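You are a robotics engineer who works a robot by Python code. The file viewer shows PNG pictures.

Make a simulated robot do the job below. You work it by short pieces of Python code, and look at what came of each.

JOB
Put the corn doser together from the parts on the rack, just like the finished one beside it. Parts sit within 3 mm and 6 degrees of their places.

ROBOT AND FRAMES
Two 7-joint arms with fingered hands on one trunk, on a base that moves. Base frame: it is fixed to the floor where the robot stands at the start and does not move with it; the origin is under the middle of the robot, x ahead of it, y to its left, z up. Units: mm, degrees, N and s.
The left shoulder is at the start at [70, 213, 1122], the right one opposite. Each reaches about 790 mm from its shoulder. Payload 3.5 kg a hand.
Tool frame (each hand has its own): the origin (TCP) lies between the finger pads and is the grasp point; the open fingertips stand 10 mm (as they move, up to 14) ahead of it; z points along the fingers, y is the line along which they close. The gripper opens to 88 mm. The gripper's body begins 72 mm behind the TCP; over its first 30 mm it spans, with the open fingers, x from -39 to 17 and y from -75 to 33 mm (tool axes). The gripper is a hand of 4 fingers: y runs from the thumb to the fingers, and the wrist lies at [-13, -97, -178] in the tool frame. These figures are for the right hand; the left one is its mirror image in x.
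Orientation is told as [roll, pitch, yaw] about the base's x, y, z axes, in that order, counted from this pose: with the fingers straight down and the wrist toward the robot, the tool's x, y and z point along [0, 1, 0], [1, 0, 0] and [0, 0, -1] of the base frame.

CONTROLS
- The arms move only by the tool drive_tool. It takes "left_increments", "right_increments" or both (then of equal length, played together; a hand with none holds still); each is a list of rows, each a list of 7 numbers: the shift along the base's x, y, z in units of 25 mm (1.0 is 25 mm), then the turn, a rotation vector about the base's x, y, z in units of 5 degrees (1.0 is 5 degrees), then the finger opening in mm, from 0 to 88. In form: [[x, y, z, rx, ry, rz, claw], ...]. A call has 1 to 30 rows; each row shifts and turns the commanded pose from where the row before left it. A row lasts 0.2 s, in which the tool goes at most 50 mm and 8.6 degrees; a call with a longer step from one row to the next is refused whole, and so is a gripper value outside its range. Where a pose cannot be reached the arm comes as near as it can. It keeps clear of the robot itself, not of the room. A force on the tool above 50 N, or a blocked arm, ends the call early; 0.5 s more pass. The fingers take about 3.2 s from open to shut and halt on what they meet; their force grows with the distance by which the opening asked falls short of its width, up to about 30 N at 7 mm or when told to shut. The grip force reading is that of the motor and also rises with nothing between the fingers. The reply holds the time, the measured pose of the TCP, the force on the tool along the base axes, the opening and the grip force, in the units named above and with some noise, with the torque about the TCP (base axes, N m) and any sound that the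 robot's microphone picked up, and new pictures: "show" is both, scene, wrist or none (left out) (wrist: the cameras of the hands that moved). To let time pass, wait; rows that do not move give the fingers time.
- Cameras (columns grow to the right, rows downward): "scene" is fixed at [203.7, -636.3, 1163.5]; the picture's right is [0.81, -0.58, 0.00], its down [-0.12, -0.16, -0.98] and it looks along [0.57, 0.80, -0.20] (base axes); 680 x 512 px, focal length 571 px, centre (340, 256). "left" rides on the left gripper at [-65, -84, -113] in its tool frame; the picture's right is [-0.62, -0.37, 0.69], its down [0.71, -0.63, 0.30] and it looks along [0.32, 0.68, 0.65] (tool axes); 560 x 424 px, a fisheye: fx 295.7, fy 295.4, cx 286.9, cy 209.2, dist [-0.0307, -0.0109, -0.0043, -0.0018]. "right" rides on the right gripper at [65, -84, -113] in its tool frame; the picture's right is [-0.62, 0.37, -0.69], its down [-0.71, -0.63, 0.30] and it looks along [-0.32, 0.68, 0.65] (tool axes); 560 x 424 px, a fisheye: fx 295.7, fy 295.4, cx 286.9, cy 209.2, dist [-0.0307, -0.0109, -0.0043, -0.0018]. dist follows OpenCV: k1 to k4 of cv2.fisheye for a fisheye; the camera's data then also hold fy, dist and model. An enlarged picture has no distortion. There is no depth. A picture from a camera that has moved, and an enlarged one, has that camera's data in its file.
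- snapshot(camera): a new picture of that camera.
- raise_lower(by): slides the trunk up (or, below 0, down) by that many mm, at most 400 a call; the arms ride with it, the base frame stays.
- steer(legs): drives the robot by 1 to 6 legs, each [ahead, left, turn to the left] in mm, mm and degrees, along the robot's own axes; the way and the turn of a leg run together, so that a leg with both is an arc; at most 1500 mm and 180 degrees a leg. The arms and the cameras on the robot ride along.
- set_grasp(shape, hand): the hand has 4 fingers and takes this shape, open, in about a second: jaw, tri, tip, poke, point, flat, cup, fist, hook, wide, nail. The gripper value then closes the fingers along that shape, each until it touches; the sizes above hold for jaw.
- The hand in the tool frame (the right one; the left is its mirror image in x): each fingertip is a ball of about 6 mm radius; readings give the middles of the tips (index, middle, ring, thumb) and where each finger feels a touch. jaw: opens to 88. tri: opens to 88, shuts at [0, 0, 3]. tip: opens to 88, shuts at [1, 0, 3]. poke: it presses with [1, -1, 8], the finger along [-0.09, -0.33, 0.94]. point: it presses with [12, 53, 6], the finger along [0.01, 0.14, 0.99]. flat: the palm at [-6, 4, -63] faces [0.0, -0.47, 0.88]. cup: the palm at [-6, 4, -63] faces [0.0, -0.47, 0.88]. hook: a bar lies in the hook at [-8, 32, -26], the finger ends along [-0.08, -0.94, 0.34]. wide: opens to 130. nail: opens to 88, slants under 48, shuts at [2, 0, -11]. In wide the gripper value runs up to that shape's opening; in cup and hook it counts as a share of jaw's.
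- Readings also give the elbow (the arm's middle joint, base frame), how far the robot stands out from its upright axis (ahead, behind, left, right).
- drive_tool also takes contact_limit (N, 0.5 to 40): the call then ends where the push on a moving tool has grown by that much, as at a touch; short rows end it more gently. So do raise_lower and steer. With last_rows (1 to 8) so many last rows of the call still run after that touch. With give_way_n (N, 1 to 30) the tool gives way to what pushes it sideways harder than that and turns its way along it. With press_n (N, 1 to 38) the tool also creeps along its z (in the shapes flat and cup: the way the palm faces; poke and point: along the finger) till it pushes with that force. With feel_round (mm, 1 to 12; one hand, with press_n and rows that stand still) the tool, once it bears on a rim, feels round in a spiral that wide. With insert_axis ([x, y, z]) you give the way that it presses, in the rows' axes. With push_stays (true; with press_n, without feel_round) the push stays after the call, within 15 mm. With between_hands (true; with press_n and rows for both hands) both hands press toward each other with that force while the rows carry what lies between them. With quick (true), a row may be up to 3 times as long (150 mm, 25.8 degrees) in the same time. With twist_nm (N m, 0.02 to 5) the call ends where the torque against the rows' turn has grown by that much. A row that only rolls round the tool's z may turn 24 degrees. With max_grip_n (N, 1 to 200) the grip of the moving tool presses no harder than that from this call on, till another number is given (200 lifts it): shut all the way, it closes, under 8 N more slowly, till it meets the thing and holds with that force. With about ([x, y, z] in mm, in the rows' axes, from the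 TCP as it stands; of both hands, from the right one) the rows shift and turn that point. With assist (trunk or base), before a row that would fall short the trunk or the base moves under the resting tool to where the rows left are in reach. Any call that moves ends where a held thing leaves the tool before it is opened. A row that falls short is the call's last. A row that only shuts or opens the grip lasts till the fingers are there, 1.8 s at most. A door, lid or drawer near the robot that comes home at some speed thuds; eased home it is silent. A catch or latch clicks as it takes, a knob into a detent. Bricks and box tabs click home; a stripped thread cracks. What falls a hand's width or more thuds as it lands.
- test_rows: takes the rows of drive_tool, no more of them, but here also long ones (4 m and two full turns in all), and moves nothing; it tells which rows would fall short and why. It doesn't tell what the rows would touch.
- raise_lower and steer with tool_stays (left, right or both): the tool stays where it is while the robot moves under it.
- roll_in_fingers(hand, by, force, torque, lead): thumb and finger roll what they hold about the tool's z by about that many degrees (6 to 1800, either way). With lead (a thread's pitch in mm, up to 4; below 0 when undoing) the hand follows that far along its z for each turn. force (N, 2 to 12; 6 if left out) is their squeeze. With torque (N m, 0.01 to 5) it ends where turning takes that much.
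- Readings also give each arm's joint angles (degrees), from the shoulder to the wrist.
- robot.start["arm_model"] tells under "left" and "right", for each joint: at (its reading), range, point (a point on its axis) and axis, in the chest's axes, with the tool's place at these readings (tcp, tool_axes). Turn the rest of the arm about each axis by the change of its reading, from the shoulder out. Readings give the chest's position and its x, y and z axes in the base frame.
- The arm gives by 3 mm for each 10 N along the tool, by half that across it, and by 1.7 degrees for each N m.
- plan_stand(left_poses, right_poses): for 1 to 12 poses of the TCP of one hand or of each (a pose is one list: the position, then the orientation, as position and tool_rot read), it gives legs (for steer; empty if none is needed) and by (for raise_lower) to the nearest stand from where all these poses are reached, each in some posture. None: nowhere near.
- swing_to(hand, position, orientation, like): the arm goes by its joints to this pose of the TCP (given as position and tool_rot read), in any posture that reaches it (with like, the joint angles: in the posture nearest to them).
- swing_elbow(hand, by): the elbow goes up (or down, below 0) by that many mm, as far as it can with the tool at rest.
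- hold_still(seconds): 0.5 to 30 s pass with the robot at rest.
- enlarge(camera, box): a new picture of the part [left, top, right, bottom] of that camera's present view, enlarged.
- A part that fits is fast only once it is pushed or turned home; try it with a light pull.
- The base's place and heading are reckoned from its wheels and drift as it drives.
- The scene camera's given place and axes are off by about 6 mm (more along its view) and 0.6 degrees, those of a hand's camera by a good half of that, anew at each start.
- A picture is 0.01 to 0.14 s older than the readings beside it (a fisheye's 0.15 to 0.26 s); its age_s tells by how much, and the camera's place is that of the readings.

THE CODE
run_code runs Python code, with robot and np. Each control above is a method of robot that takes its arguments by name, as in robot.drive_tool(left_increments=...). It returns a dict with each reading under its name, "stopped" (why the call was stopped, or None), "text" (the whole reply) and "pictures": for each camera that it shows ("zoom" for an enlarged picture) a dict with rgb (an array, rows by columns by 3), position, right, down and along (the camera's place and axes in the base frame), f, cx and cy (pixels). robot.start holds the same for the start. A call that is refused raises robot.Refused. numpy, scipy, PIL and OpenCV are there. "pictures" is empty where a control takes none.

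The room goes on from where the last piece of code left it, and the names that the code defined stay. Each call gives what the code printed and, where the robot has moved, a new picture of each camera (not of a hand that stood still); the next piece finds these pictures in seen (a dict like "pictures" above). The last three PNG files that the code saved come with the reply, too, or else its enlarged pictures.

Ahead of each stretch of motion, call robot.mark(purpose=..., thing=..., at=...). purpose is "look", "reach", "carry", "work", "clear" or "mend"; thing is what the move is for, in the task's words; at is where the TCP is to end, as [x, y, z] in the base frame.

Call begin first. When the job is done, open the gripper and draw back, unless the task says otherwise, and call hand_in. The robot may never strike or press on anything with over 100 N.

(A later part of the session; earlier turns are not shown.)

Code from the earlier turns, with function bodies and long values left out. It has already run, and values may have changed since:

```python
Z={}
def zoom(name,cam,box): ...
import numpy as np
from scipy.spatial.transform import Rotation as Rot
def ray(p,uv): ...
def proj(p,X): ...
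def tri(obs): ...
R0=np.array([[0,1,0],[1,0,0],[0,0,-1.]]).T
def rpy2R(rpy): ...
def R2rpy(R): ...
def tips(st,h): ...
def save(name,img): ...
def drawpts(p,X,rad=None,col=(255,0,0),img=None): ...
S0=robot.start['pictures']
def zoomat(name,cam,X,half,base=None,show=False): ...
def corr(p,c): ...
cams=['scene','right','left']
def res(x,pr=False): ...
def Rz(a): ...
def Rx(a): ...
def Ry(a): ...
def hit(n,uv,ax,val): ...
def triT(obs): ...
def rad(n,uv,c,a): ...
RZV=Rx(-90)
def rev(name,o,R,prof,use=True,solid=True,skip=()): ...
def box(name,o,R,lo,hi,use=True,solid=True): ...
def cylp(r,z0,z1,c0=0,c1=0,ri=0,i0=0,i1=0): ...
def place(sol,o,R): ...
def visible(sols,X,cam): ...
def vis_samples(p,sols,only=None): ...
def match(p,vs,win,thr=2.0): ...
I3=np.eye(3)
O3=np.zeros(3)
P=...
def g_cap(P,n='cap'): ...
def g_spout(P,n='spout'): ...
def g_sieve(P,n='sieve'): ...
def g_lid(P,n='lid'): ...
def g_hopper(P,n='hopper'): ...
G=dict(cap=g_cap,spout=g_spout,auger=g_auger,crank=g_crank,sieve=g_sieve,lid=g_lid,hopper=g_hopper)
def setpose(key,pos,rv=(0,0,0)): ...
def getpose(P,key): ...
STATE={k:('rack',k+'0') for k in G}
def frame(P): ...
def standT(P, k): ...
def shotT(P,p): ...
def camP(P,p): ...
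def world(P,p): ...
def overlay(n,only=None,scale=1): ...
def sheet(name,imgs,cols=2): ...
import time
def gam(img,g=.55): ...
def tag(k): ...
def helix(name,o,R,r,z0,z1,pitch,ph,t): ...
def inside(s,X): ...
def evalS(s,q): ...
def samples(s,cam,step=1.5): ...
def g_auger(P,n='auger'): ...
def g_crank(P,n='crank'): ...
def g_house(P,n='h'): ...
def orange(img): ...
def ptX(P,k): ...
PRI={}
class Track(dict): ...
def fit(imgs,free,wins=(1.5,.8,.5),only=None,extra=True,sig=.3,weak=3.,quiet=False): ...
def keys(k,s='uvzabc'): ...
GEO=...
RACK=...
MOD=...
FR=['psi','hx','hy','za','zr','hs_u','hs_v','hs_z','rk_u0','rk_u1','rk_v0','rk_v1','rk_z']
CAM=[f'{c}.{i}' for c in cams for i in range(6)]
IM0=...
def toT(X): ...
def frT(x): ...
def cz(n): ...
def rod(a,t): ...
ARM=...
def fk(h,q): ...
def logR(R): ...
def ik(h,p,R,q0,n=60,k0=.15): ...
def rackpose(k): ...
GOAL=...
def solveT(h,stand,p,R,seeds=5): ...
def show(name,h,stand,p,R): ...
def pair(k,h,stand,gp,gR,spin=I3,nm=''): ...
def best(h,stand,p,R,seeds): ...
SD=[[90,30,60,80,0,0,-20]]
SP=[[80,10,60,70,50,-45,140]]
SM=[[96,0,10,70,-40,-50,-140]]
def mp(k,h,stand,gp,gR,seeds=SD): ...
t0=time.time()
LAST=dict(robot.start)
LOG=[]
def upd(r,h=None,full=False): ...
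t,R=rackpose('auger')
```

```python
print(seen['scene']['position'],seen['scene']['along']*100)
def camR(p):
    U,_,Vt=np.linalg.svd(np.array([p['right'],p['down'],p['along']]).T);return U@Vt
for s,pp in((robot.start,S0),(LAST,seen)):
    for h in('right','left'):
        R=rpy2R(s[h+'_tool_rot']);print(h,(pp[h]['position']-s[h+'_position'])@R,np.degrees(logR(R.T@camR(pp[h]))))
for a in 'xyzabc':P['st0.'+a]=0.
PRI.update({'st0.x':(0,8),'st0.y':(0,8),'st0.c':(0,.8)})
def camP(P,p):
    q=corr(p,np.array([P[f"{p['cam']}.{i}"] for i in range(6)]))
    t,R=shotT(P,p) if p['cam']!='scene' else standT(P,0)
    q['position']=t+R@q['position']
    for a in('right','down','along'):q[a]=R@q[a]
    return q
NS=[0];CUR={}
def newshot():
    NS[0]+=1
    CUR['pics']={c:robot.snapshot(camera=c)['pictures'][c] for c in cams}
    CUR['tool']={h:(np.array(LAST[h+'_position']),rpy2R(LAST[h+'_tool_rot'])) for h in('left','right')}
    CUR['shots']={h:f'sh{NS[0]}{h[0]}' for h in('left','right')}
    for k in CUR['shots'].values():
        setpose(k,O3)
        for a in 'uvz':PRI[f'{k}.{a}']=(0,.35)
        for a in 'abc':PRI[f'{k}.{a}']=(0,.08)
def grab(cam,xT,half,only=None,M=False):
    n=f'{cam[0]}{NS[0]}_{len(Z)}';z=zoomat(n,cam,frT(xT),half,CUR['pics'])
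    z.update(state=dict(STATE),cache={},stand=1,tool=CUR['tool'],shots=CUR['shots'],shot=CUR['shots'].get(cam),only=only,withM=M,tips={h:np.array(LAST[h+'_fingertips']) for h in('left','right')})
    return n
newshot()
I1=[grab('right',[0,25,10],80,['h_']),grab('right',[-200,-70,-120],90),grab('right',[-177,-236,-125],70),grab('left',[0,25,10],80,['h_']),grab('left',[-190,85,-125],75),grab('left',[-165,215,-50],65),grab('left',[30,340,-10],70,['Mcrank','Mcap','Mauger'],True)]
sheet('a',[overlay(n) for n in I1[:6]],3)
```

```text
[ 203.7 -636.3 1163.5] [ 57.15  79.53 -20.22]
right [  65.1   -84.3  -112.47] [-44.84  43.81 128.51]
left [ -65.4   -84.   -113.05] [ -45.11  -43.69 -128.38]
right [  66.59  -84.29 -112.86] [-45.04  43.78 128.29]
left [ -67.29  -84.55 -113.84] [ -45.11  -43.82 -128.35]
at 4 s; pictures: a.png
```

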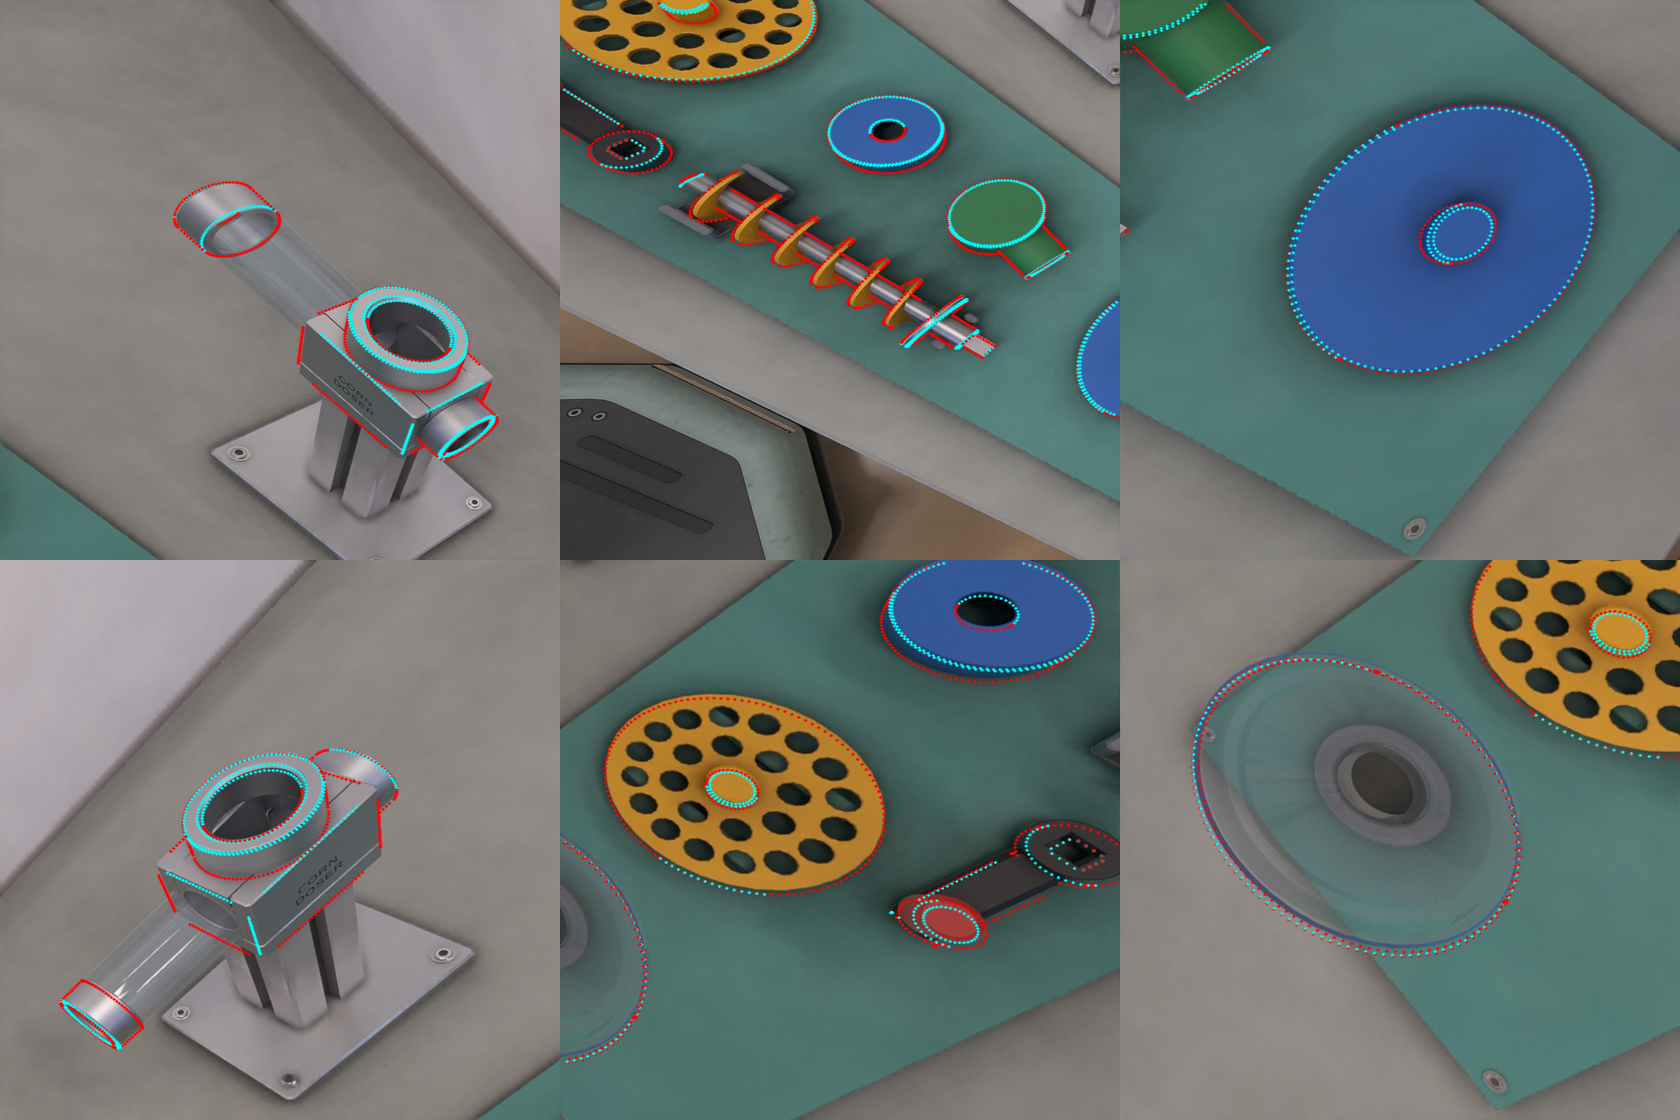

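```python
MNT={'right':(np.array([65.2,-84.1,-112.8]),Rot.from_rotvec(np.radians([-45.02,43.77,128.4])).as_matrix()),'left':(np.array([-65.2,-84.1,-112.8]),Rot.from_rotvec(np.radians([-45.02,-43.77,-128.4])).as_matrix())}
def toolof(h,p):
    R=camR(p)@MNT[h][1].T;return p['position']-R@MNT[h][0],R
def newshot():
    NS[0]+=1
    CUR['pics']={c:robot.snapshot(camera=c)['pictures'][c] for c in cams}
    CUR['tool']={h:toolof(h,CUR['pics'][h]) for h in('left','right')}
    CUR['shots']={h:f'sh{NS[0]}{h[0]}' for h in('left','right')}
    for k in CUR['shots'].values():
        setpose(k,O3)
        for a in 'uvz':PRI[f'{k}.{a}']=(0,.2)
        for a in 'abc':PRI[f'{k}.{a}']=(0,.04)
ST0=['st0.x','st0.y','st0.c']
fit(IM0+I1,['hx','hy','psi']+ST0,wins=(2,1.5))
fit(IM0+I1,GEO+RACK+MOD+FR+CAM+ST0+keys('sh1r')+keys('sh1l'),wins=(1.5,1,.5))
upd(robot.set_grasp(shape='tri',hand='right'),'right');
```

```text
m_mid:0.13(977) m_top:0.08(869) h_top:0.06(621) auger:0.06(759) crank:0.10(703) hopper:0.07(485) r_house:0.13(730) l_model:0.16(1258) l_house:0.11(772) l_hop:0.13(1085) s_lid:0.07(269) r_lid:0.10(287) s_spout:0.05(565) r_aug:0.07(672) s_crank:0.07(480) r_crank:0.09(455) l_crank:0.09(434) l_mcr:0.14(605) r_tip:0.05(479) l_tip:0.07(380) l_col:0.07(416) r_col:0.06(433) r_rack:0.15(1508) l_rack:0.19(1367) r1_35:0.32(627) r1_36:0.21(1190) r1_37:0.40(364) l1_38:0.39(619) l1_39:0.59(763) l1_40:0.58(479) l1_41:0.53(326) pts:0.28(66)
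hx=905.04~0.02, hy=-37.61~0.03, psi=-10.07~0.01, st0.x=0.64~0.02, st0.y=-0.60~0.03, st0.c=-0.06~0.01
m_mid:0.08(977) m_top:0.08(802) h_top:0.05(612) auger:0.05(730) crank:0.08(682) hopper:0.06(475) r_house:0.13(703) l_model:0.16(1223) l_house:0.11(743) l_hop:0.12(1038) s_lid:0.07(245) r_lid:0.09(253) s_spout:0.05(549) r_aug:0.06(624) s_crank:0.07(470) r_crank:0.07(440) l_crank:0.08(391) l_mcr:0.13(582) r_tip:0.05(465) l_tip:0.07(355) l_col:0.07(397) r_col:0.06(404) r_rack:0.14(1407) l_rack:0.18(1324) r1_35:0.13(587) r1_36:0.13(1132) r1_37:0.09(357) l1_38:0.12(561) l1_39:0.08(734) l1_40:0.10(483) l1_41:0.09(440) pts:0.29(66)
stub_r=17.91~0.07, stub_v=-43.94~0.11, bore=14.44~0.10, ring_r=17.94~0.06, ring_v0=86.08~0.17, ring_v1=99.61~0.19, sock_r=22.89~0.05, sock_i=16.24~0.07, sock_h=43.96~0.09, blk_u=23.11~0.08, blk_v=29.75~0.07, blk_t=23.98~0.07, blk_b=-25.87~0.08, cap_r=23.84~0.05, cap_h=23.08~0.07, cap_i=7.30~0.05, sp_r=22.87~0.05, sp_h=41.79~0.11, sp_tz=25.96~0.10, sp_tr=12.91~0.04, sp_tl=45.83~0.10, sp_ti=9.94~0.10, col_r=17.03~0.07, col_t=4.06~0.11, sh_r=6.45~0.05, sh_l=19.59~0.13, sq=4.01~0.04, sq_l=32.80~0.14, fl_r=13.16~0.04, au_l=140.39~0.27, core=5.03~0.03, hub_r=10.42~0.03, hub_h=14.56~0.07, cr_l=48.03~0.10, hd_r=7.90~0.03, hd_h=41.68~0.11, arm_w=6.89~0.04, arm_t=8.55~0.09, hole=4.27~0.04, sv_r=43.51~0.08, sv_t=3.68~0.06, sv_kr=7.89~0.04, sv_kh=20.77~0.09, lid_r=49.74~0.09, lid_t=4.00~0.07, lid_kr=10.82~0.05, lid_kh=23.54~0.12, hop_r=48.12~0.09, hop_h=102.77~0.20, hop_b=6.87~0.06, pitch=20.94~0.04, ph=6.61~0.11, fl_t=2.14~0.06, cap0.u=-161.04~0.30, cap0.v=-7.16~0.08, spout0.u=-166.75~0.31, spout0.v=-89.45~0.18, spout0.c=-9.64~0.10, auger0.u=-229.50~0.42, auger0.v=-119.53~0.25, auger0.z=18.13~0.07, auger0.a=0.03~0.03, auger0.b=0.23~1.15, auger0.c=0.01~0.03, crank0.u=-232.02~0.42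, crank0.v=50.24~0.13, crank0.z=0.37~0.08, crank0.c=-1.77~0.06, sieve0.u=-164.66~0.31, sieve0.v=104.73~0.20, sieve0.z=8.31~0.07, lid0.u=-176.66~0.34, lid0.v=-235.09~0.43, lid0.z=6.03~0.09, hopper0.u=-164.60~0.31, hopper0.v=214.42~0.39, M.u=29.90~0.15, M.v=398.86~0.71, capM.v=-31.75~0.10, spoutM.v=85.54~0.27, spoutM.b=0.18~0.25, augerM.v=-48.99~3.00, augerM.b=0.36~3.00, crankM.v=-68.40~0.15, crankM.b=0.15~0.10, hopperM.z=32.92~0.11, sieveM.z=105.97~0.20, lidM.z=135.90~0.25, psi=-10.09~0.11, hx=904.71~0.74, hy=-38.52~0.71, za=951.15~0.62, zr=811.58~0.81, hs_u=35.92~0.14, hs_v=45.83~0.15, hs_z=811.45~0.83, rk_u0=-257.41~0.50, rk_u1=-111.89~0.28, rk_v0=-302.08~0.56, rk_v1=262.17~0.56, rk_z=812.61~0.82, scene.0=3.53~1.11, scene.1=-3.83~0.50, scene.2=10.75~1.10, scene.3=-0.00~0.01, scene.4=-0.05~0.10, scene.5=-0.50~0.03, right.0=-0.81~0.47, right.1=1.30~0.62, right.2=-1.62~0.61, right.3=0.05~0.08, right.4=0.04~0.04, right.5=-0.09~0.07, left.0=-0.70~0.77, left.1=-1.00~0.67, left.2=4.50~0.66, left.3=0.30~0.07, left.4=-0.01~0.04, left.5=-0.17~0.07, st0.x=2.47~0.54, st0.y=-0.89~0.55, st0.c=-0.10~0.05, sh1r.u=0.02~0.31, sh1r.v=-0.52~0.29, sh1r.z=0.56~0.24, sh1r.a=0.00~0.03, sh1r.b=-0.05~0.05, sh1r.c=-0.05~0.05, sh1l.u=-0.02~0.31, sh1l.v=0.53~0.29, sh1l.z=0.81~0.21, sh1l.a=0.09~0.04, sh1l.b=-0.10~0.03, sh1l.c=-0.01~0.05
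clock: 5.2
right_position: [723.0, -236.2, 1305.9]
right_tool_rot: [0.0, 0.2, -10.4]
right_wrist_force: [0.6, -0.1, -0.7]
right_moment: [0.0, 0.02, 0.0]
right_gripper_width: 86.3
right_grip_force: 0.1
right_shape: tri
right_fingertips: [[6.9, 49.1, 2.0], [-6.9, 50.2, 2.9], [-20.8, -5.2, -43.1], [-0.7, -49.6, 0.8]]
right_joint angles: [165.6, 31.3, 47.5, 93.4, 68.1, -31.0, -34.1]
right_elbow: [375.4, -299.6, 1458.8]
chest position: [287.3, 70.0, 1207.5]
at 5 s; pictures: scene
```

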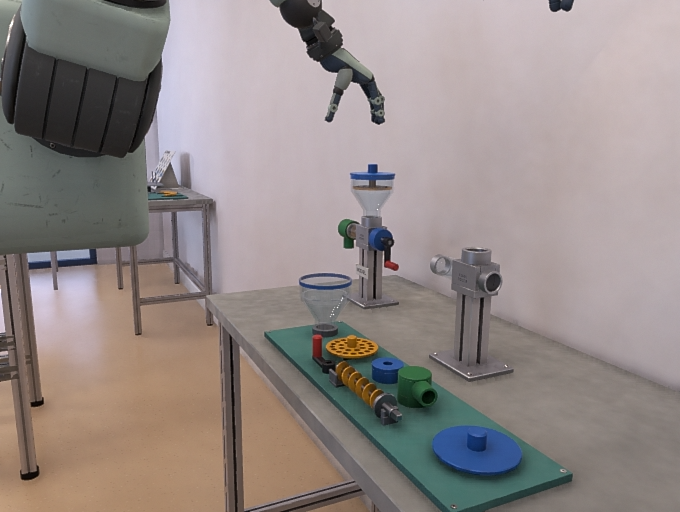

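```python
PRI.update({'M.v':(400,.1),'hs_u':(36,.1),'hs_v':(46,.1)})
P['au_l']=142.;P['sq_l']=33.7
for k in('au_l','sq_l'):GEO.remove(k)
fit(IM0+I1,GEO+RACK+MOD+FR+CAM+ST0+keys('sh1r')+keys('sh1l'),wins=(.6,.5),quiet=True)
print({k:round(P[k],2) for k in FR})
from scipy.ndimage import uniform_filter1d
def newshot():
    NS[0]+=1
    CUR['pics']={c:robot.snapshot(camera=c)['pictures'][c] for c in cams}
    CUR['tool']={h:toolof(h,CUR['pics'][h]) for h in('left','right')}
    CUR['shots']={h:f'sh{NS[0]}{h[0]}' for h in('left','right')}
    for k in CUR['shots'].values():
        setpose(k,O3)
        for a in 'uvz':PRI[f'{k}.{a}']=(0,.5)
        for a in 'abc':PRI[f'{k}.{a}']=(0,.1)
def cur(h):
    p,R=toolof(h,robot.snapshot(camera=h)['pictures'][h]);return toT(p),frame(P)[1].T@R
GRIP={'left':88.,'right':88.}
def plan(h,wps,start=None,sm=2.):
    """wps: (pos,R,grip,mm per row[,deg per row]) in the housing frame -> rows, poses"""
    p,R=start[:2] if start else cur(h);g=start[2] if start else GRIP[h];dt=.02
    Ps=[p[None]];Qs=[Rot.from_matrix(R).as_quat()[None]];Gs=[[g]]
    for w in wps:
        p1=p if w[0] is None else np.array(w[0],float);R1=R if w[1] is None else w[1];g1=g if w[2] is None else w[2];wr=w[4] if len(w)>4 else 7.5
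        rv=logR(R1@R.T);T=max(np.linalg.norm(p1-p)/w[3],np.degrees(np.linalg.norm(rv))/wr,abs(g1-g)/5.5,dt);n=int(np.ceil(T/dt));s=np.arange(1,n+1)/n
        Ps.append(p+s[:,None]*(p1-p));Qs.append((Rot.from_rotvec(s[:,None]*rv)*Rot.from_matrix(R)).as_quat());Gs.append(g+s*(g1-g));p,R,g=p1,R1,g1
    Ps=np.vstack(Ps);Qs=np.vstack(Qs);Gs=np.concatenate(Gs)
    for i in range(1,len(Qs)):
        if Qs[i]@Qs[i-1]<0:Qs[i]*=-1
    A=np.c_[Ps,Qs,Gs];k=int(sm/dt/2);A=uniform_filter1d(np.vstack([A[:1]]*k+[A]+[A[-1:]]*k),2*k+1,axis=0,mode='nearest')
    n=int(np.ceil((len(A)-1)*dt-1e-6));t=np.linspace(0,len(A)-1,n+1);A=np.stack([np.interp(t,np.arange(len(A)),a) for a in A.T],1)
    RR=Rot.from_quat(A[:,3:7]);Rf=frame(P)[1]
    rows=np.c_[np.diff(A[:,:3],axis=0)@Rf.T/25,np.degrees((RR[1:]*RR[:-1].inv()).as_rotvec())@Rf.T/5,np.round(A[1:,7],2).clip(0,None)]
    return rows,list(zip(A[:,:3],RR.as_matrix(),A[:,7]))
def run(h,rows,**kw):
    rows=np.array(rows,float);parts=np.array_split(rows,-(-len(rows)//30))
    for i,part in enumerate(parts):
        r=robot.drive_tool(**{h+'_increments':part.tolist()},**kw);GRIP[h]=part[-1,6]
        if r['stopped'] or i==len(parts)-1: return upd(r,h)
def mark(purpose,thing,pT): robot.mark(purpose=purpose,thing=thing,at=[round(float(v),1) for v in frT(pT)])
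def test(h,rows):
    r=robot.test_rows(**{h+'_increments':np.array(rows).tolist()});print(len(rows),'rows:',r['text']);return r
t,R=rackpose('auger');ga=t+R@[0,48.6,2.]
rows,poses=plan('right',[(ga+[0,-10,110],R0,40,42),(ga+[0,0,42],R0,38,28)],sm=3)
r=test('right',rows);print(r.keys())
```

```text
{'psi': np.float64(-10.13), 'hx': np.float64(905.2), 'hy': np.float64(-38.13), 'za': np.float64(950.52), 'zr': np.float64(810.55), 'hs_u': np.float64(36.01), 'hs_v': np.float64(45.99), 'hs_z': np.float64(810.42), 'rk_u0': np.float64(-258.17), 'rk_u1': np.float64(-112.24), 'rk_v0': np.float64(-303.01), 'rk_v1': np.float64(262.91), 'rk_z': np.float64(811.6)}
16 rows: every row is in reach
right fingertips at the last pose, as now bent (base frame): [[713.0, -70.0, 871.0], [712.0, -84.0, 870.0], [655.0, -88.0, 916.0], [615.0, -59.0, 872.0]]
dict_keys(['stopped', 'text', 'every row is in reach', 'right fingertips at the last pose, as now bent (base frame)', 'pictures'])
at 5 s; pictures: scene
```

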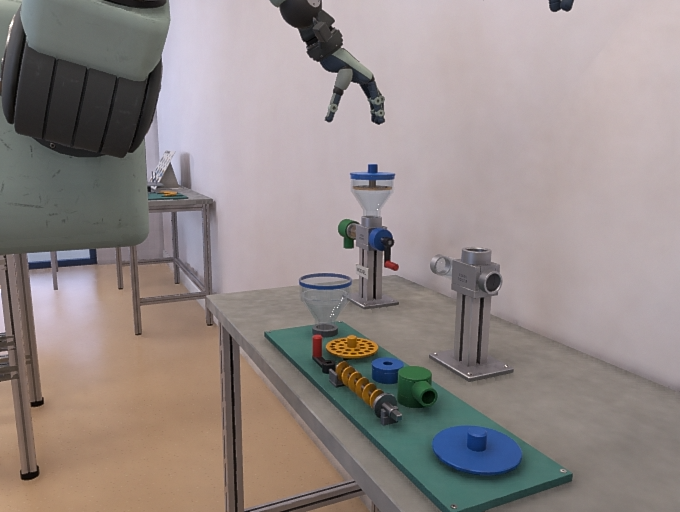

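```python
mark('reach','auger',ga)
run('right',rows)
newshot();p,R=cur('right');print(p-poses[-1][0],np.degrees(logR(R@R0.T)))
I2=[grab('right',[-230,-50,-122],70),grab('right',[-190,80,-122],90),grab('scene',ga+[0,0,35],75),grab('left',ga+[0,0,35],75)]
sheet('a',[drawpts(cz(n),tips(LAST,'right'),6,(0,255,0),overlay(n)) for n in I2])
```

```text
clock: 9.6
right_position: [663.2, -68.4, 873.2]
right_tool_rot: [0.0, 0.2, -10.4]
right_wrist_force: [-0.2, -0.3, -0.5]
right_moment: [-0.03, -0.01, 0.0]
right_gripper_width: 38.4
right_grip_force: 0.1
right_shape: tri
right_fingertips: [[7.1, 25.2, 2.6], [-6.5, 25.2, 2.7], [-21.2, -6.2, -45.8], [0.7, -24.6, 3.2]]
right_joint angles: [110.9, -1.4, 42.9, 127.2, 59.4, 40.0, 34.3]
right_elbow: [599.0, -175.0, 1294.6]
right joints allow a turn about the tool's z of: [200.0, -10.0]
chest position: [287.8, 71.1, 1206.5]
[-1.38  0.18  0.68] [ 0.05  0.15 -0.21]
at 10 s; pictures: scene, right, a.png
```

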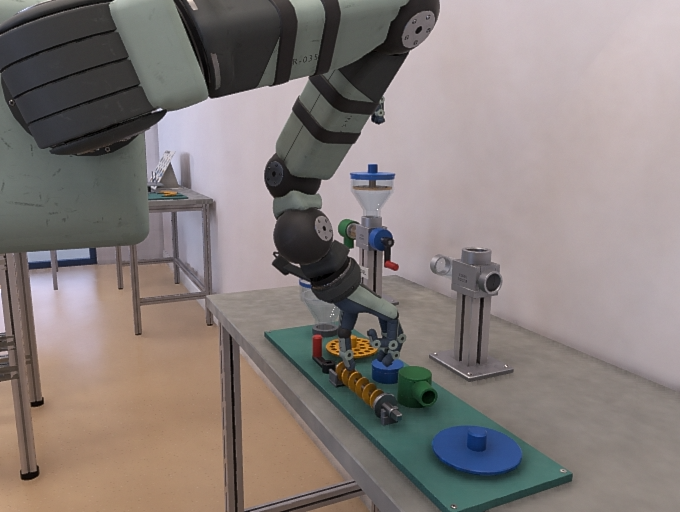

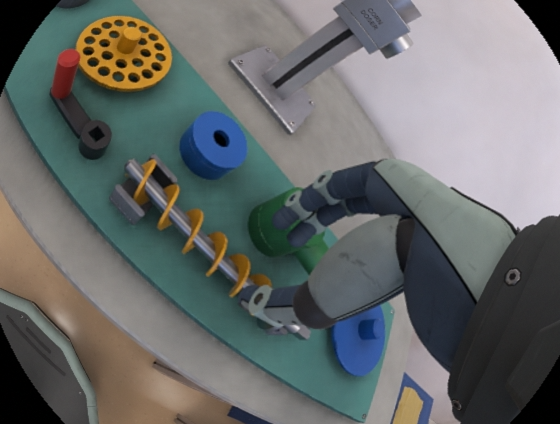

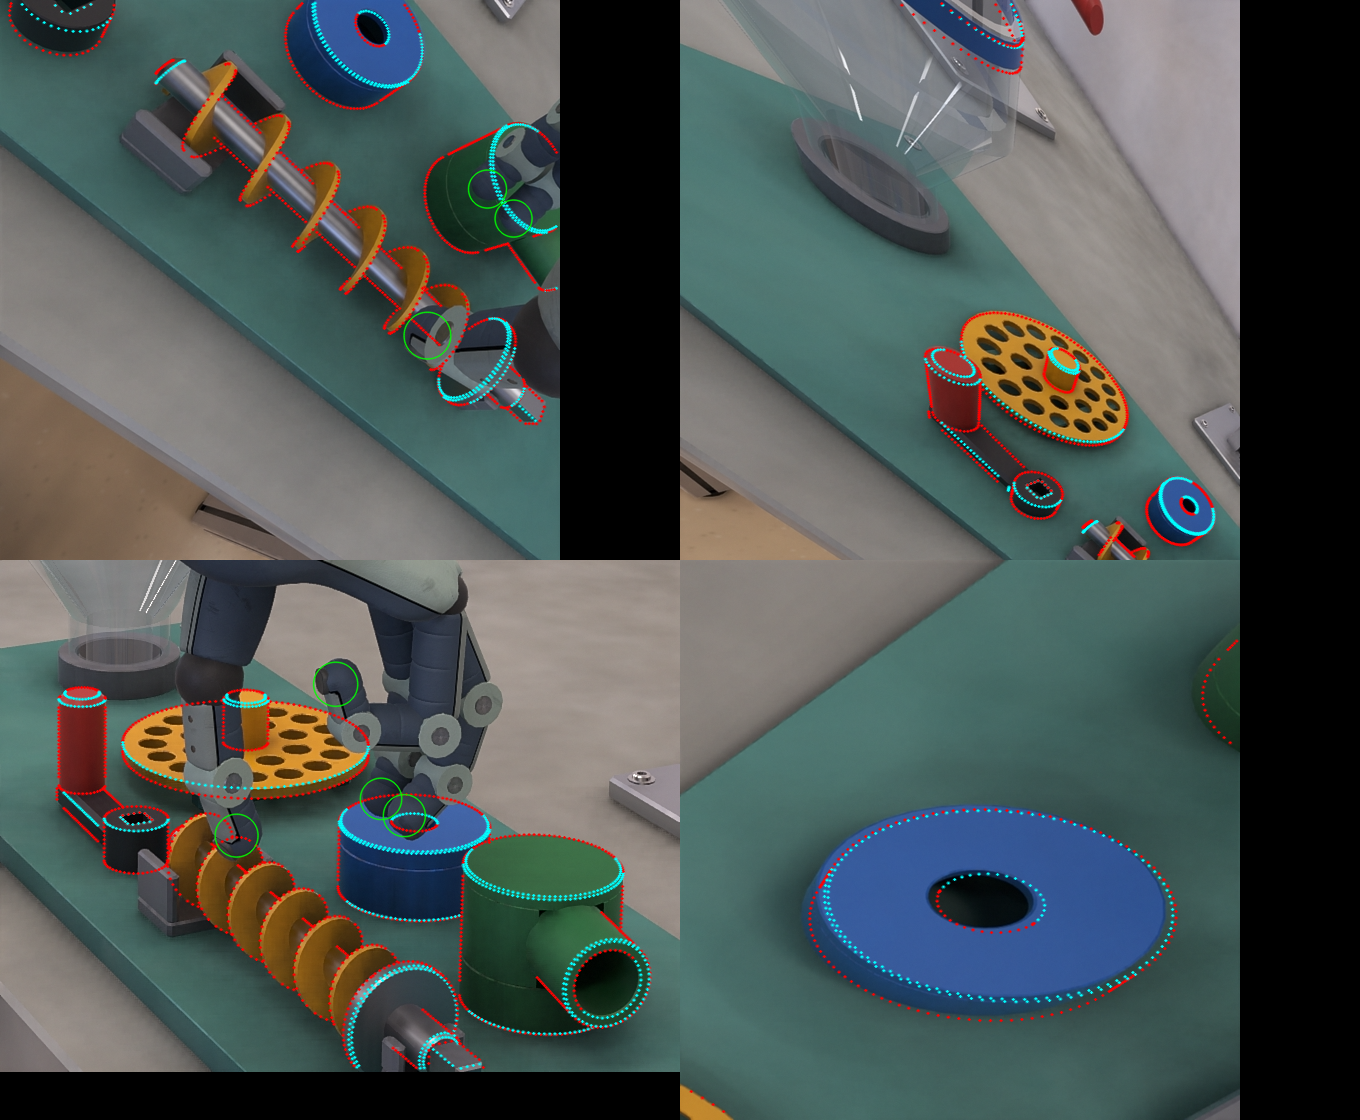

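```python
a=grab('scene',ga+[20,0,60],50);b=grab('right',ga+[15,0,62],45)
def hitTool(n,h,uv,ax,val):
    o,d=ray(cz(n),uv);tp,R=Z[n]['tool'][h];o=(o-tp)@R;d=d@R;return o+d*(val-o[ax])/d[ax]
n=I2[2]
print('mid PIP',hitTool(n,'right',(483,705-560),0,-13),'mid DIP',hitTool(n,'right',(455,784-560),0,-13),'thumb IP',hitTool(n,'right',(234,782-560),0,-6.5),'thumb MCP',hitTool(n,'right',(210,678-560),0,3))
print('ring PIP',hitTool(n,'right',(441,736-560),0,-28),'ring DIP',hitTool(n,'right',(361,733-560),0,-28))
for k in('s_rt','s_lt','r_t'):Z[k]['tool']={h:toolof(h,S0[h]) for h in('left','right')}
print('open: mid PIP',hitTool('s_rt','right',(575,128),0,-15),'idx PIP',hitTool('s_rt','right',(468,141),0,-1),'idx DIP',hitTool('s_rt','right',(497,249),0,-1),'thumb IP',hitTool('s_rt','right',(134,172),0,-6.5))
sheet('a',[gam(Z[a]['rgb'],.7),gam(Z[b]['rgb'],.7)])
```

```text
mid PIP [-13.    45.49 -28.89] mid DIP [-13.    37.06  -6.42] thumb IP [ -6.5  -30.08 -15.32] thumb MCP [  3.   -33.23 -42.83]
ring PIP [-28.    22.83 -28.13] ring DIP [-28.    -2.49 -32.79]
open: mid PIP [-15.    53.69 -34.58] idx PIP [ -1.    37.75 -32.27] idx DIP [ -1.    45.62 -12.42] thumb IP [ -6.5  -42.02 -17.63]
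at 10 s; pictures: a.png
```

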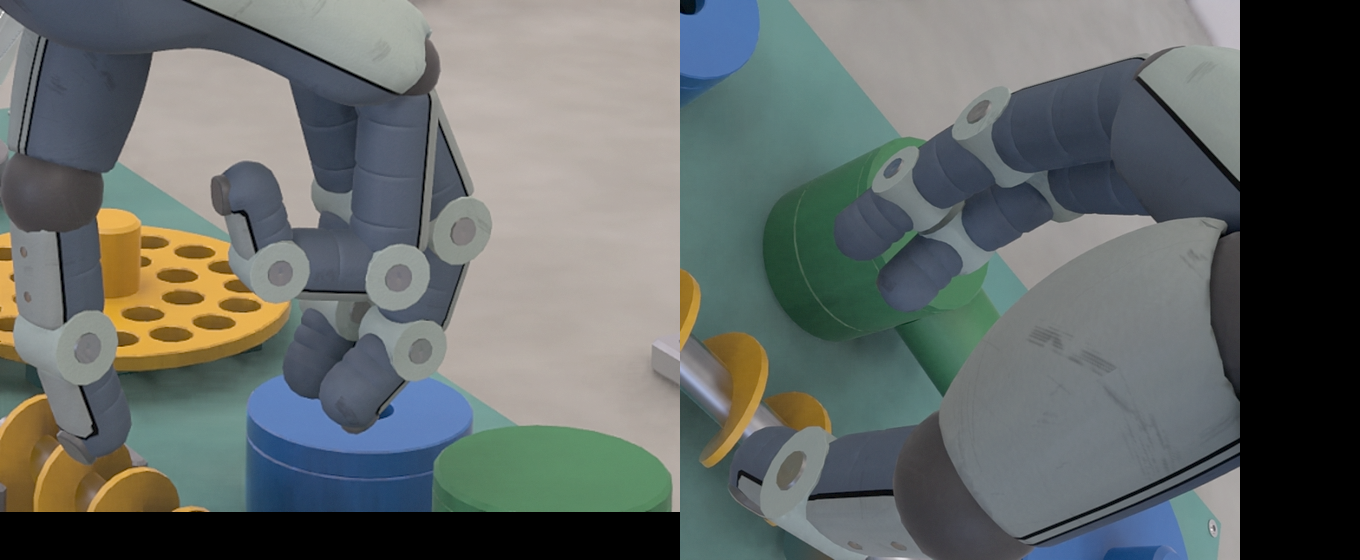

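```python
def hand_spheres(h,g,shape='tri'):
    L=lambda a,b,c:np.array([np.interp(g,[0,38,88,130],[x,y,z,z+(z-y)*.84]) for x,y,z in zip(a,b,c)])
    y=g/2+6
    ch=[[([7,y,2.5],6),(L([7,15,-9],[6,30,-11],[5,45.6,-12.4]),6.8),(L([5,26,-29],[5,33,-32],[5,38,-32]),7),([4,22,-66],9)],
        [([-7,y,2.7],6),(L([-7,20,-3],[-7,37,-6.4],[-7,55,-11]),6.8),(L([-8,35,-24],[-8,45.5,-29],[-9,53.7,-34.6]),7),([-9,26,-66],9)],
        [([0,-y,3],6.5),(L([0,-16,-13],[0,-30,-15.3],[0,-42,-17.6]),7.5),(L([3,-28,-40],[3,-33.2,-42.8],[3,-36,-45]),10),([4,-30,-75],14)]]
    if shape=='tri':ch.append([([-21,-6,-46],6),([-22,-2.5,-33],6.8),([-22,23,-28],7),([-22,25,-66],9)])
    else:ch.append([([-23,y,0],6),(L([-23,17,-9],[-23,32,-11],[-23,48,-13]),6.8),(L([-22,30,-29],[-22,37,-32],[-22,44,-34]),7),([-22,25,-66],9)])
    ch+=[[([-22,18,-74],13),([-22,-25,-95],17)],[([0,18,-74],13),([0,-25,-95],17)],[([-12,-45,-110],28),([-13,-55,-122],30)],[([-13,-70,-142],45),([-13,-97,-178],48)],[([65,-92,-125],22),([45,-90,-135],15)]]
    S=[]
    for c in ch:
        for (a,ra),(b,rb) in zip(c[:-1],c[1:]):
            for t in np.linspace(0,1,6):S.append(np.r_[np.array(a)*(1-t)+np.array(b)*t,ra*(1-t)+rb*t])
    S=np.array(S)
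    if h=='left':S[:,0]*=-1
    return S
def sdf(s,X):
    L=(X-s['o'])@s['R']
    if s['k']=='box':d=np.abs(L-(s['lo']+s['hi'])/2)-(s['hi']-s['lo'])/2
    else:
        Pp=s['prof'];r=np.hypot(L[:,0],L[:,1]);r0=Pp[:,0].min()
        d=np.c_[np.maximum(r-Pp[:,0].max(),r0-r if r0>0 else -99),np.maximum(L[:,2]-Pp[:,1].max(),Pp[:,1].min()-L[:,2])]
    return np.linalg.norm(np.maximum(d,0),axis=1)+np.minimum(d.max(1),0)
def Gfull(k):
    s=G[k](P)
    if k=='hopper':s=s+[rev('hopper_w',O3,I3,cylp(48,68,103,ri=45))]+[rev('hopper_c',O3,I3,cylp(r,z,z+11,ri=r-10)) for r,z in((16,0),(20,11),(24,22),(32,33),(40,44),(47,56))]
    return s
def obstacles(skip=()):
    sol=g_house(P)+[rev('barrel',O3,RZV,cylp(18,29,87,ri=14.5)),box('table',O3,I3,[-304,-400,-180],[218,595,-150]),box('rack',O3,I3,[-264,-309,-150],[-106,269,-140]),box('foot',O3,I3,[-45,-55,-150],[45,55,-140]),box('wall',O3,I3,[220,-2000,-900],[300,2000,2000]),box('model',O3,I3,[-22,285,-150],[82,530,162])]
    for k,(mode,key) in STATE.items():
        t,R=getpose(P,key)
        if k in skip or mode not in('rack','house'):continue
        sol+=place(Gfull(k),t+([0,0,P['zr']-P['za']] if mode=='rack' else 0),R)
    return sol
def surf(k):
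    X=[]
    for s in Gfull(k):
        if s['k']=='box':L=s['lo']+np.array([[a,b,c] for a in(0,1) for b in np.linspace(0,1,6) for c in(0,1)])*(s['hi']-s['lo'])
        else:
            Pp=s['prof'];th=np.linspace(0,2*np.pi,24,endpoint=False);r=Pp[:,0].max()
            L=np.vstack([np.c_[r*np.cos(th),r*np.sin(th),0*th+z] for z in np.linspace(Pp[:,1].min(),Pp[:,1].max(),2+int(np.ptp(Pp[:,1])/8))])
        X.append(s['o']+L@s['R'].T)
    return np.vstack(X)
def clearance(h,poses,skip=(),held=None,shape='tri'):
    ob=obstacles(tuple(skip)+((held[0],) if held else ()));out=[]
    for p,R,g in poses:
        S=hand_spheres(h,g,shape);X=p+S[:,:3]@R.T;d=min(((sdf(s,X)-S[:,3]).min(),s['name']) for s in ob);o=f'{d[0]:.0f}:{d[1]}'
        if held:
            X=p+(held[1]+surf(held[0])@held[2].T)@R.T;d=min((sdf(s,X).min(),s['name']) for s in ob);o+=f'/{d[0]:.0f}:{d[1]}'
        out.append(o)
    print(' '.join(out))
def handmask(n):
    p=cz(n);H,W=p['rgb'].shape[:2];m=np.zeros((H,W),np.uint8);Z[n]['occ']=[]
    for h in('left','right'):
        S=hand_spheres(h,LAST[h+'_gripper_width'],LAST[h+'_shape']);tp,R=Z[n]['tool'][h]
        if Z[n]['cam']==h:S=S[:-12]
        Z[n]['occ'].append(np.c_[tp+S[:,:3]@R.T,S[:,3]+1.8])
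    Z[n]['occ']=np.vstack(Z[n]['occ'])
_vs=vis_samples
def vis_samples(p,sols,only=None):
    out=_vs(p,sols,only)
    if 'occ' not in p:return out
    res=[]
    for v in out:
        X=evalS(sols[v['j']],v['Q']);d=p['position']-X;D=np.linalg.norm(d,axis=1);d/=D[:,None];c=p['occ'][None,:,:3]-X[:,None]
        t=np.clip((c*d[:,None]).sum(-1),0,D[:,None]);m=(np.linalg.norm(c-t[...,None]*d[:,None],axis=-1)>p['occ'][:,3]).all(1)
        if m.any():res.append({k:(a[m] if isinstance(a,np.ndarray) else a) for k,a in v.items()})
    return res
_grab=grab
def grab(*a,**k):
    n=_grab(*a,**k);handmask(n);return n
for n in I2:handmask(n)
I2=[I2[0],I2[1],grab('right',[-200,85,-122],55)]
def shots(imgs): return sum([keys(s) for s in {Z[n].get('shot') for n in imgs} if s],[])
CAL=IM0+I1+I2
fit(I2,shots(I2),wins=(1.5,.8),extra=False)
fit(CAL,GEO+RACK+MOD+FR+CAM+ST0+shots(CAL),wins=(.7,.5),quiet=True)
def pr(ks):print(', '.join(f'{k}={P[k]:.2f}' for k in ks))
pr(FR[:5]+CAM+shots(CAL))
t,R=rackpose('auger');Ra=Ry(-20)@R0;ga=t+R@[0,47.4,0]-Ra@[.4,.3,2.]
rows,poses=plan('right',[(ga-Ra[:,2]*22,Ra,35,14,7),(ga,Ra,35,9)],sm=1.5)
clearance('right',poses);clearance('right',poses,skip=['auger']);test('right',rows);
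```

```text
r2_42:0.07(669) r2_43:0.10(829) r2_48:0.11(644)
sh2r.u=-0.31~0.06, sh2r.v=-0.16~0.05, sh2r.z=-0.87~0.09, sh2r.a=-0.02~0.03, sh2r.b=0.05~0.04, sh2r.c=0.03~0.02
psi=-10.14, hx=905.42, hy=-38.10, za=950.50, zr=810.52, scene.0=3.19, scene.1=-3.49, scene.2=9.30, scene.3=-0.00, scene.4=-0.01, scene.5=-0.49, right.0=-0.71, right.1=1.22, right.2=-2.16, right.3=0.02, right.4=0.05, right.5=-0.06, left.0=-1.62, left.1=-0.26, left.2=4.85, left.3=0.33, left.4=0.02, left.5=-0.14, sh2r.u=-0.12, sh2r.v=-0.05, sh2r.z=-0.73, sh2r.a=-0.03, sh2r.b=0.05, sh2r.c=0.03, sh1l.u=0.03, sh1l.v=0.55, sh1l.z=0.98, sh1l.a=0.08, sh1l.b=-0.12, sh1l.c=-0.02, sh1r.u=0.03, sh1r.v=-0.53, sh1r.z=0.77, sh1r.a=0.01, sh1r.b=-0.06, sh1r.c=-0.06
19:spout 19:spout 18:spout 15:auger_fl 10:auger_fl 6:auger_fl 4:auger_fl 3:rack
19:spout 19:spout 18:spout 17:spout 15:spout 9:spout 5:spout 3:rack
7 rows: right hand would fall short: row 4, 5 (row 4: joint 2, 5 at its end (1 is at the shoulder); short by 8.0 mm and 4.0 degrees; another posture of the arm reaches the last pose; with assist the robot looks for a place from which the rows are in reach)
right fingertips at the last pose, as now bent (base frame): [[690.0, -67.0, 836.0], [687.0, -81.0, 836.0], [640.0, -87.0, 871.0], [642.0, -66.0, 819.0]]
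at 10 s; pictures: scene, 067_zoom.png
```

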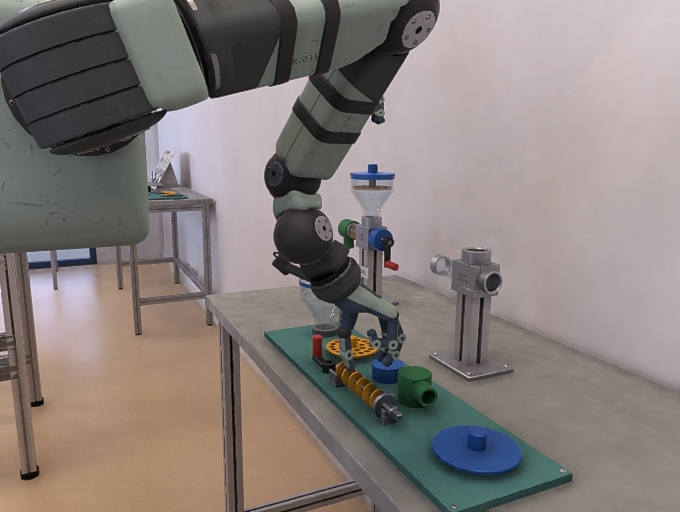

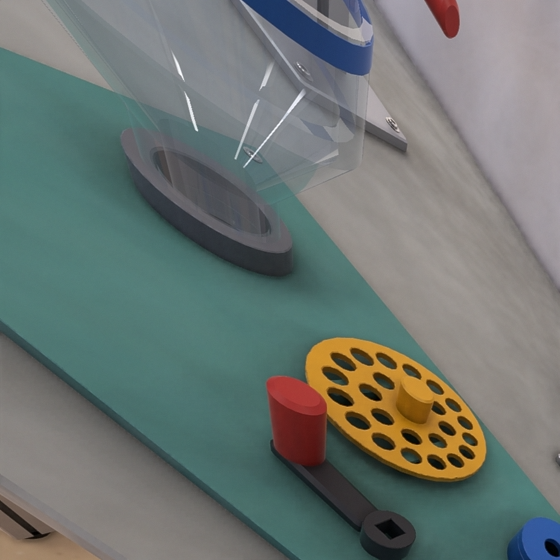

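```python
def standnow():
    c=toT(LAST['chest position']);A=np.array(LAST['chest axes']);return (c[0],c[1],np.degrees(np.arctan2(A[0,1],A[0,0]))-P['psi'],c[2])
def track(h,poses,q=None,stand=None,k0=.15):
    su,sv,hd,sz=stand or standnow();Rb=Rz(hd);q=np.array(LAST[h+'_joint angles'] if q is None else q);out=[]
    for p,R,g in poses:
        q,e,mg,Pt=ik(h,Rb.T@(p-[su,sv,sz]),Rb.T@R,q,14,k0);out.append((q,e,mg,Rb@Pt[3]+[su,sv,sz]))
    print('margins',[int(o[2]) if o[1]<2 else 'X' for o in out],'end',q.round(0));return out
print(standnow())
for lean,tl in((12,0),(12,-10),(15,-12),(18,-14)):
    Ra=Ry(-lean)@R0@Ry(-tl);ga=t+R@[0,48.6-lean/360*21,0]-Ra@[.4,.3,2.]
    print(lean,tl,Ra[:,2])
    rows,poses=plan('right',[(ga-Ra[:,2]*22,Ra,34,14,7),(ga,Ra,34,9)],sm=1.5)
    clearance('right',poses);clearance('right',poses,skip=['auger']);track('right',poses);test('right',rows);
```

```text
(np.float64(-627.1974038057192), np.float64(-1.2825069145114636), np.float64(-0.14994666683231905), np.float64(256.00160195101705))
12 0 [ 0.21  0.   -0.98]
19:spout 18:spout 14:spout 9:spout 5:spout 2:spout 1:spout
19:spout 18:spout 14:spout 9:spout 5:spout 2:spout 1:spout
margins [17, 17, 11, 4, 4, 5, 5] end [ 97. -17.  33. 121.  78.  54.  63.]
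6 rows: every row is in reach
right fingertips at the last pose, as now bent (base frame): [[691.0, -67.0, 832.0], [688.0, -81.0, 832.0], [646.0, -87.0, 874.0], [641.0, -65.0, 822.0]]
12 -10 [ 0.2   0.17 -0.96]
19:spout 18:spout 14:spout 11:spout 6:spout 3:spout 0:spout -1:spout
19:spout 18:spout 14:spout 11:spout 6:spout 3:spout 0:spout -1:spout
margins [17, 16, 15, 15, 13, 16, 19, 19] end [ 92.   8.  41. 124.  59.  72.  29.]
7 rows: every row is in reach
right fingertips at the last pose, as now bent (base frame): [[691.0, -67.0, 834.0], [689.0, -81.0, 831.0], [645.0, -95.0, 870.0], [641.0, -65.0, 822.0]]
15 -12 [ 0.25  0.21 -0.94]
19:spout 18:spout 15:spout 13:spout 9:auger_fl 4:spout 2:spout 0:spout
19:spout 18:spout 15:spout 13:spout 9:spout 4:spout 2:spout 0:spout
margins [17, 16, 15, 12, 0, 0, 8, 19] end [ 91.   4.  38. 124.  65.  77.  40.]
7 rows: every row is in reach
right fingertips at the last pose, as now bent (base frame): [[690.0, -67.0, 835.0], [688.0, -81.0, 832.0], [643.0, -97.0, 868.0], [642.0, -65.0, 820.0]]
18 -14 [ 0.3   0.24 -0.92]
19:spout 19:spout 17:spout 15:spout 13:auger_fl 8:auger_fl 4:auger_fl 3:spout 2:spout
19:spout 19:spout 17:spout 15:spout 13:spout 10:spout 5:spout 3:spout 2:spout
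margins [17, 16, 14, 14, 14, 15, 17, 18, 19] end [ 93.   5.  32. 125.  44.  82.  24.]
8 rows: right hand would fall short: row 5 (row 5: joint 2, 5 at its end (1 is at the shoulder); short by 7.0 mm and 3.0 degrees; another posture of the arm reaches the last pose; with assist the robot looks for a place from which the rows are in reach)
right fingertips at the last pose, as now bent (base frame): [[689.0, -67.0, 836.0], [688.0, -81.0, 833.0], [641.0, -98.0, 866.0], [642.0, -66.0, 819.0]]
at 10 s; pictures: scene
```

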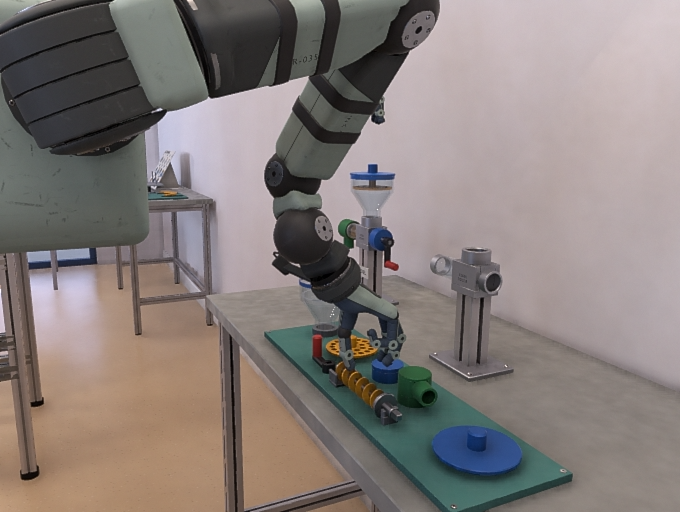

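```python
for lean,tl in((13,-3),(14,-6),(13,-5)):
    Ra=Ry(-lean)@R0@Ry(-tl);ga=t+R@[0,48.6-lean/360*21,0]-Ra@[.4,.8,2.5]
    print(lean,tl,Ra[:,2])
    rows,poses=plan('right',[(ga-Ra[:,2]*20,Ra,33,14,7),(ga,Ra,33,9)],sm=1.5)
    clearance('right',poses);clearance('right',poses,skip=['auger']);track('right',poses);test('right',rows);
```

```text
13 -3 [ 0.22  0.05 -0.97]
19:spout 18:spout 14:spout 10:auger_fl 5:auger_fl 3:auger_fl 2:spout
19:spout 18:spout 14:spout 10:spout 6:spout 3:spout 2:spout
margins [17, 16, 14, 5, 4, 5, 5] end [ 96. -17.  31. 122.  79.  59.  66.]
6 rows: every row is in reach
right fingertips at the last pose, as now bent (base frame): [[690.0, -67.0, 834.0], [688.0, -81.0, 833.0], [644.0, -90.0, 873.0], [641.0, -65.0, 822.0]]
14 -6 [ 0.24  0.1  -0.96]
19:spout 18:spout 14:spout 10:auger_fl 5:auger_fl 3:auger_fl 2:spout
19:spout 18:spout 14:spout 10:spout 6:spout 3:spout 2:spout
margins [17, 16, 15, 5, 2, 3, 3] end [ 95. -16.  30. 122.  80.  63.  70.]
6 rows: every row is in reach
right fingertips at the last pose, as now bent (base frame): [[690.0, -67.0, 834.0], [688.0, -81.0, 833.0], [643.0, -92.0, 871.0], [641.0, -65.0, 821.0]]
13 -5 [ 0.22  0.09 -0.97]
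19:spout 18:spout 14:spout 10:spout 5:auger_fl 3:spout 1:spout
19:spout 18:spout 14:spout 10:spout 5:spout 3:spout 1:spout
margins [17, 16, 15, 6, 5, 5, 6] end [ 96. -14.  32. 122.  78.  62.  65.]
6 rows: every row is in reach
right fingertips at the last pose, as now bent (base frame): [[690.0, -67.0, 834.0], [688.0, -81.0, 832.0], [644.0, -91.0, 872.0], [641.0, -65.0, 822.0]]
at 10 s; pictures: scene
```

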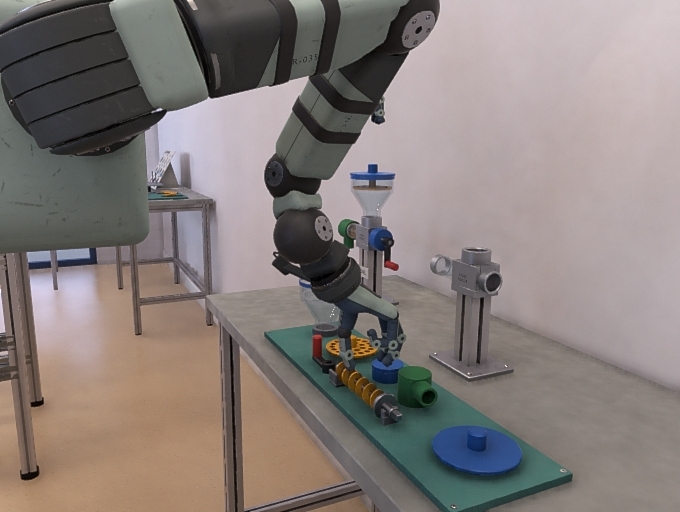

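```python
lean,tl=12.5,-3
Ra=Ry(-lean)@R0@Ry(-tl);ga=t+R@[0,48.6-lean/360*21,0]-Ra@[.4,.8,2.5]
rows,poses=plan('right',[(ga-Ra[:,2]*20,Ra,33,12,5),(ga+[0,0,.4],Ra,33,8)],sm=1.5)
test('right',rows);run('right',rows)
def err(h,p,R): q,Q=cur(h);print('pose err',q-p,np.degrees(logR(Q@R.T)),'at',q)
newshot();err('right',ga,Ra)
I3_=[grab('right',[-230,-50,-122],60),grab('scene',ga+[10,0,10],50)]
sheet('a',[drawpts(cz(n),tips(LAST,'right'),6,(0,255,0),overlay(n)) for n in I3_])
```

```text
7 rows: every row is in reach
right fingertips at the last pose, as now bent (base frame): [[690.0, -67.0, 834.0], [688.0, -81.0, 833.0], [645.0, -90.0, 873.0], [641.0, -65.0, 822.0]]
clock: 11.4
right_position: [663.5, -69.5, 831.3]
right_tool_rot: [2.6, -12.7, -10.0]
right_wrist_force: [-0.4, 0.8, 0.4]
right_moment: [0.04, -0.02, 0.02]
right_gripper_width: 33.9
right_grip_force: 0.1
right_shape: tri
right_fingertips: [[7.0, 23.5, 2.6], [-7.1, 22.7, 3.2], [-21.2, -6.2, -45.8], [-0.1, -23.2, 3.5]]
right_joint angles: [96.6, -17.1, 31.2, 122.1, 78.8, 58.2, 66.7]
right_elbow: [609.4, -101.8, 1216.8]
right joints allow a turn about the tool's z of: [200.0, -10.0]
chest position: [287.8, 71.3, 1206.5]
pose err [ 0.25  0.44 -0.33] [-0.39 -0.18  0.01] at [-231.21  -72.19 -119.86]
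at 11 s; pictures: scene, right, a.png
```

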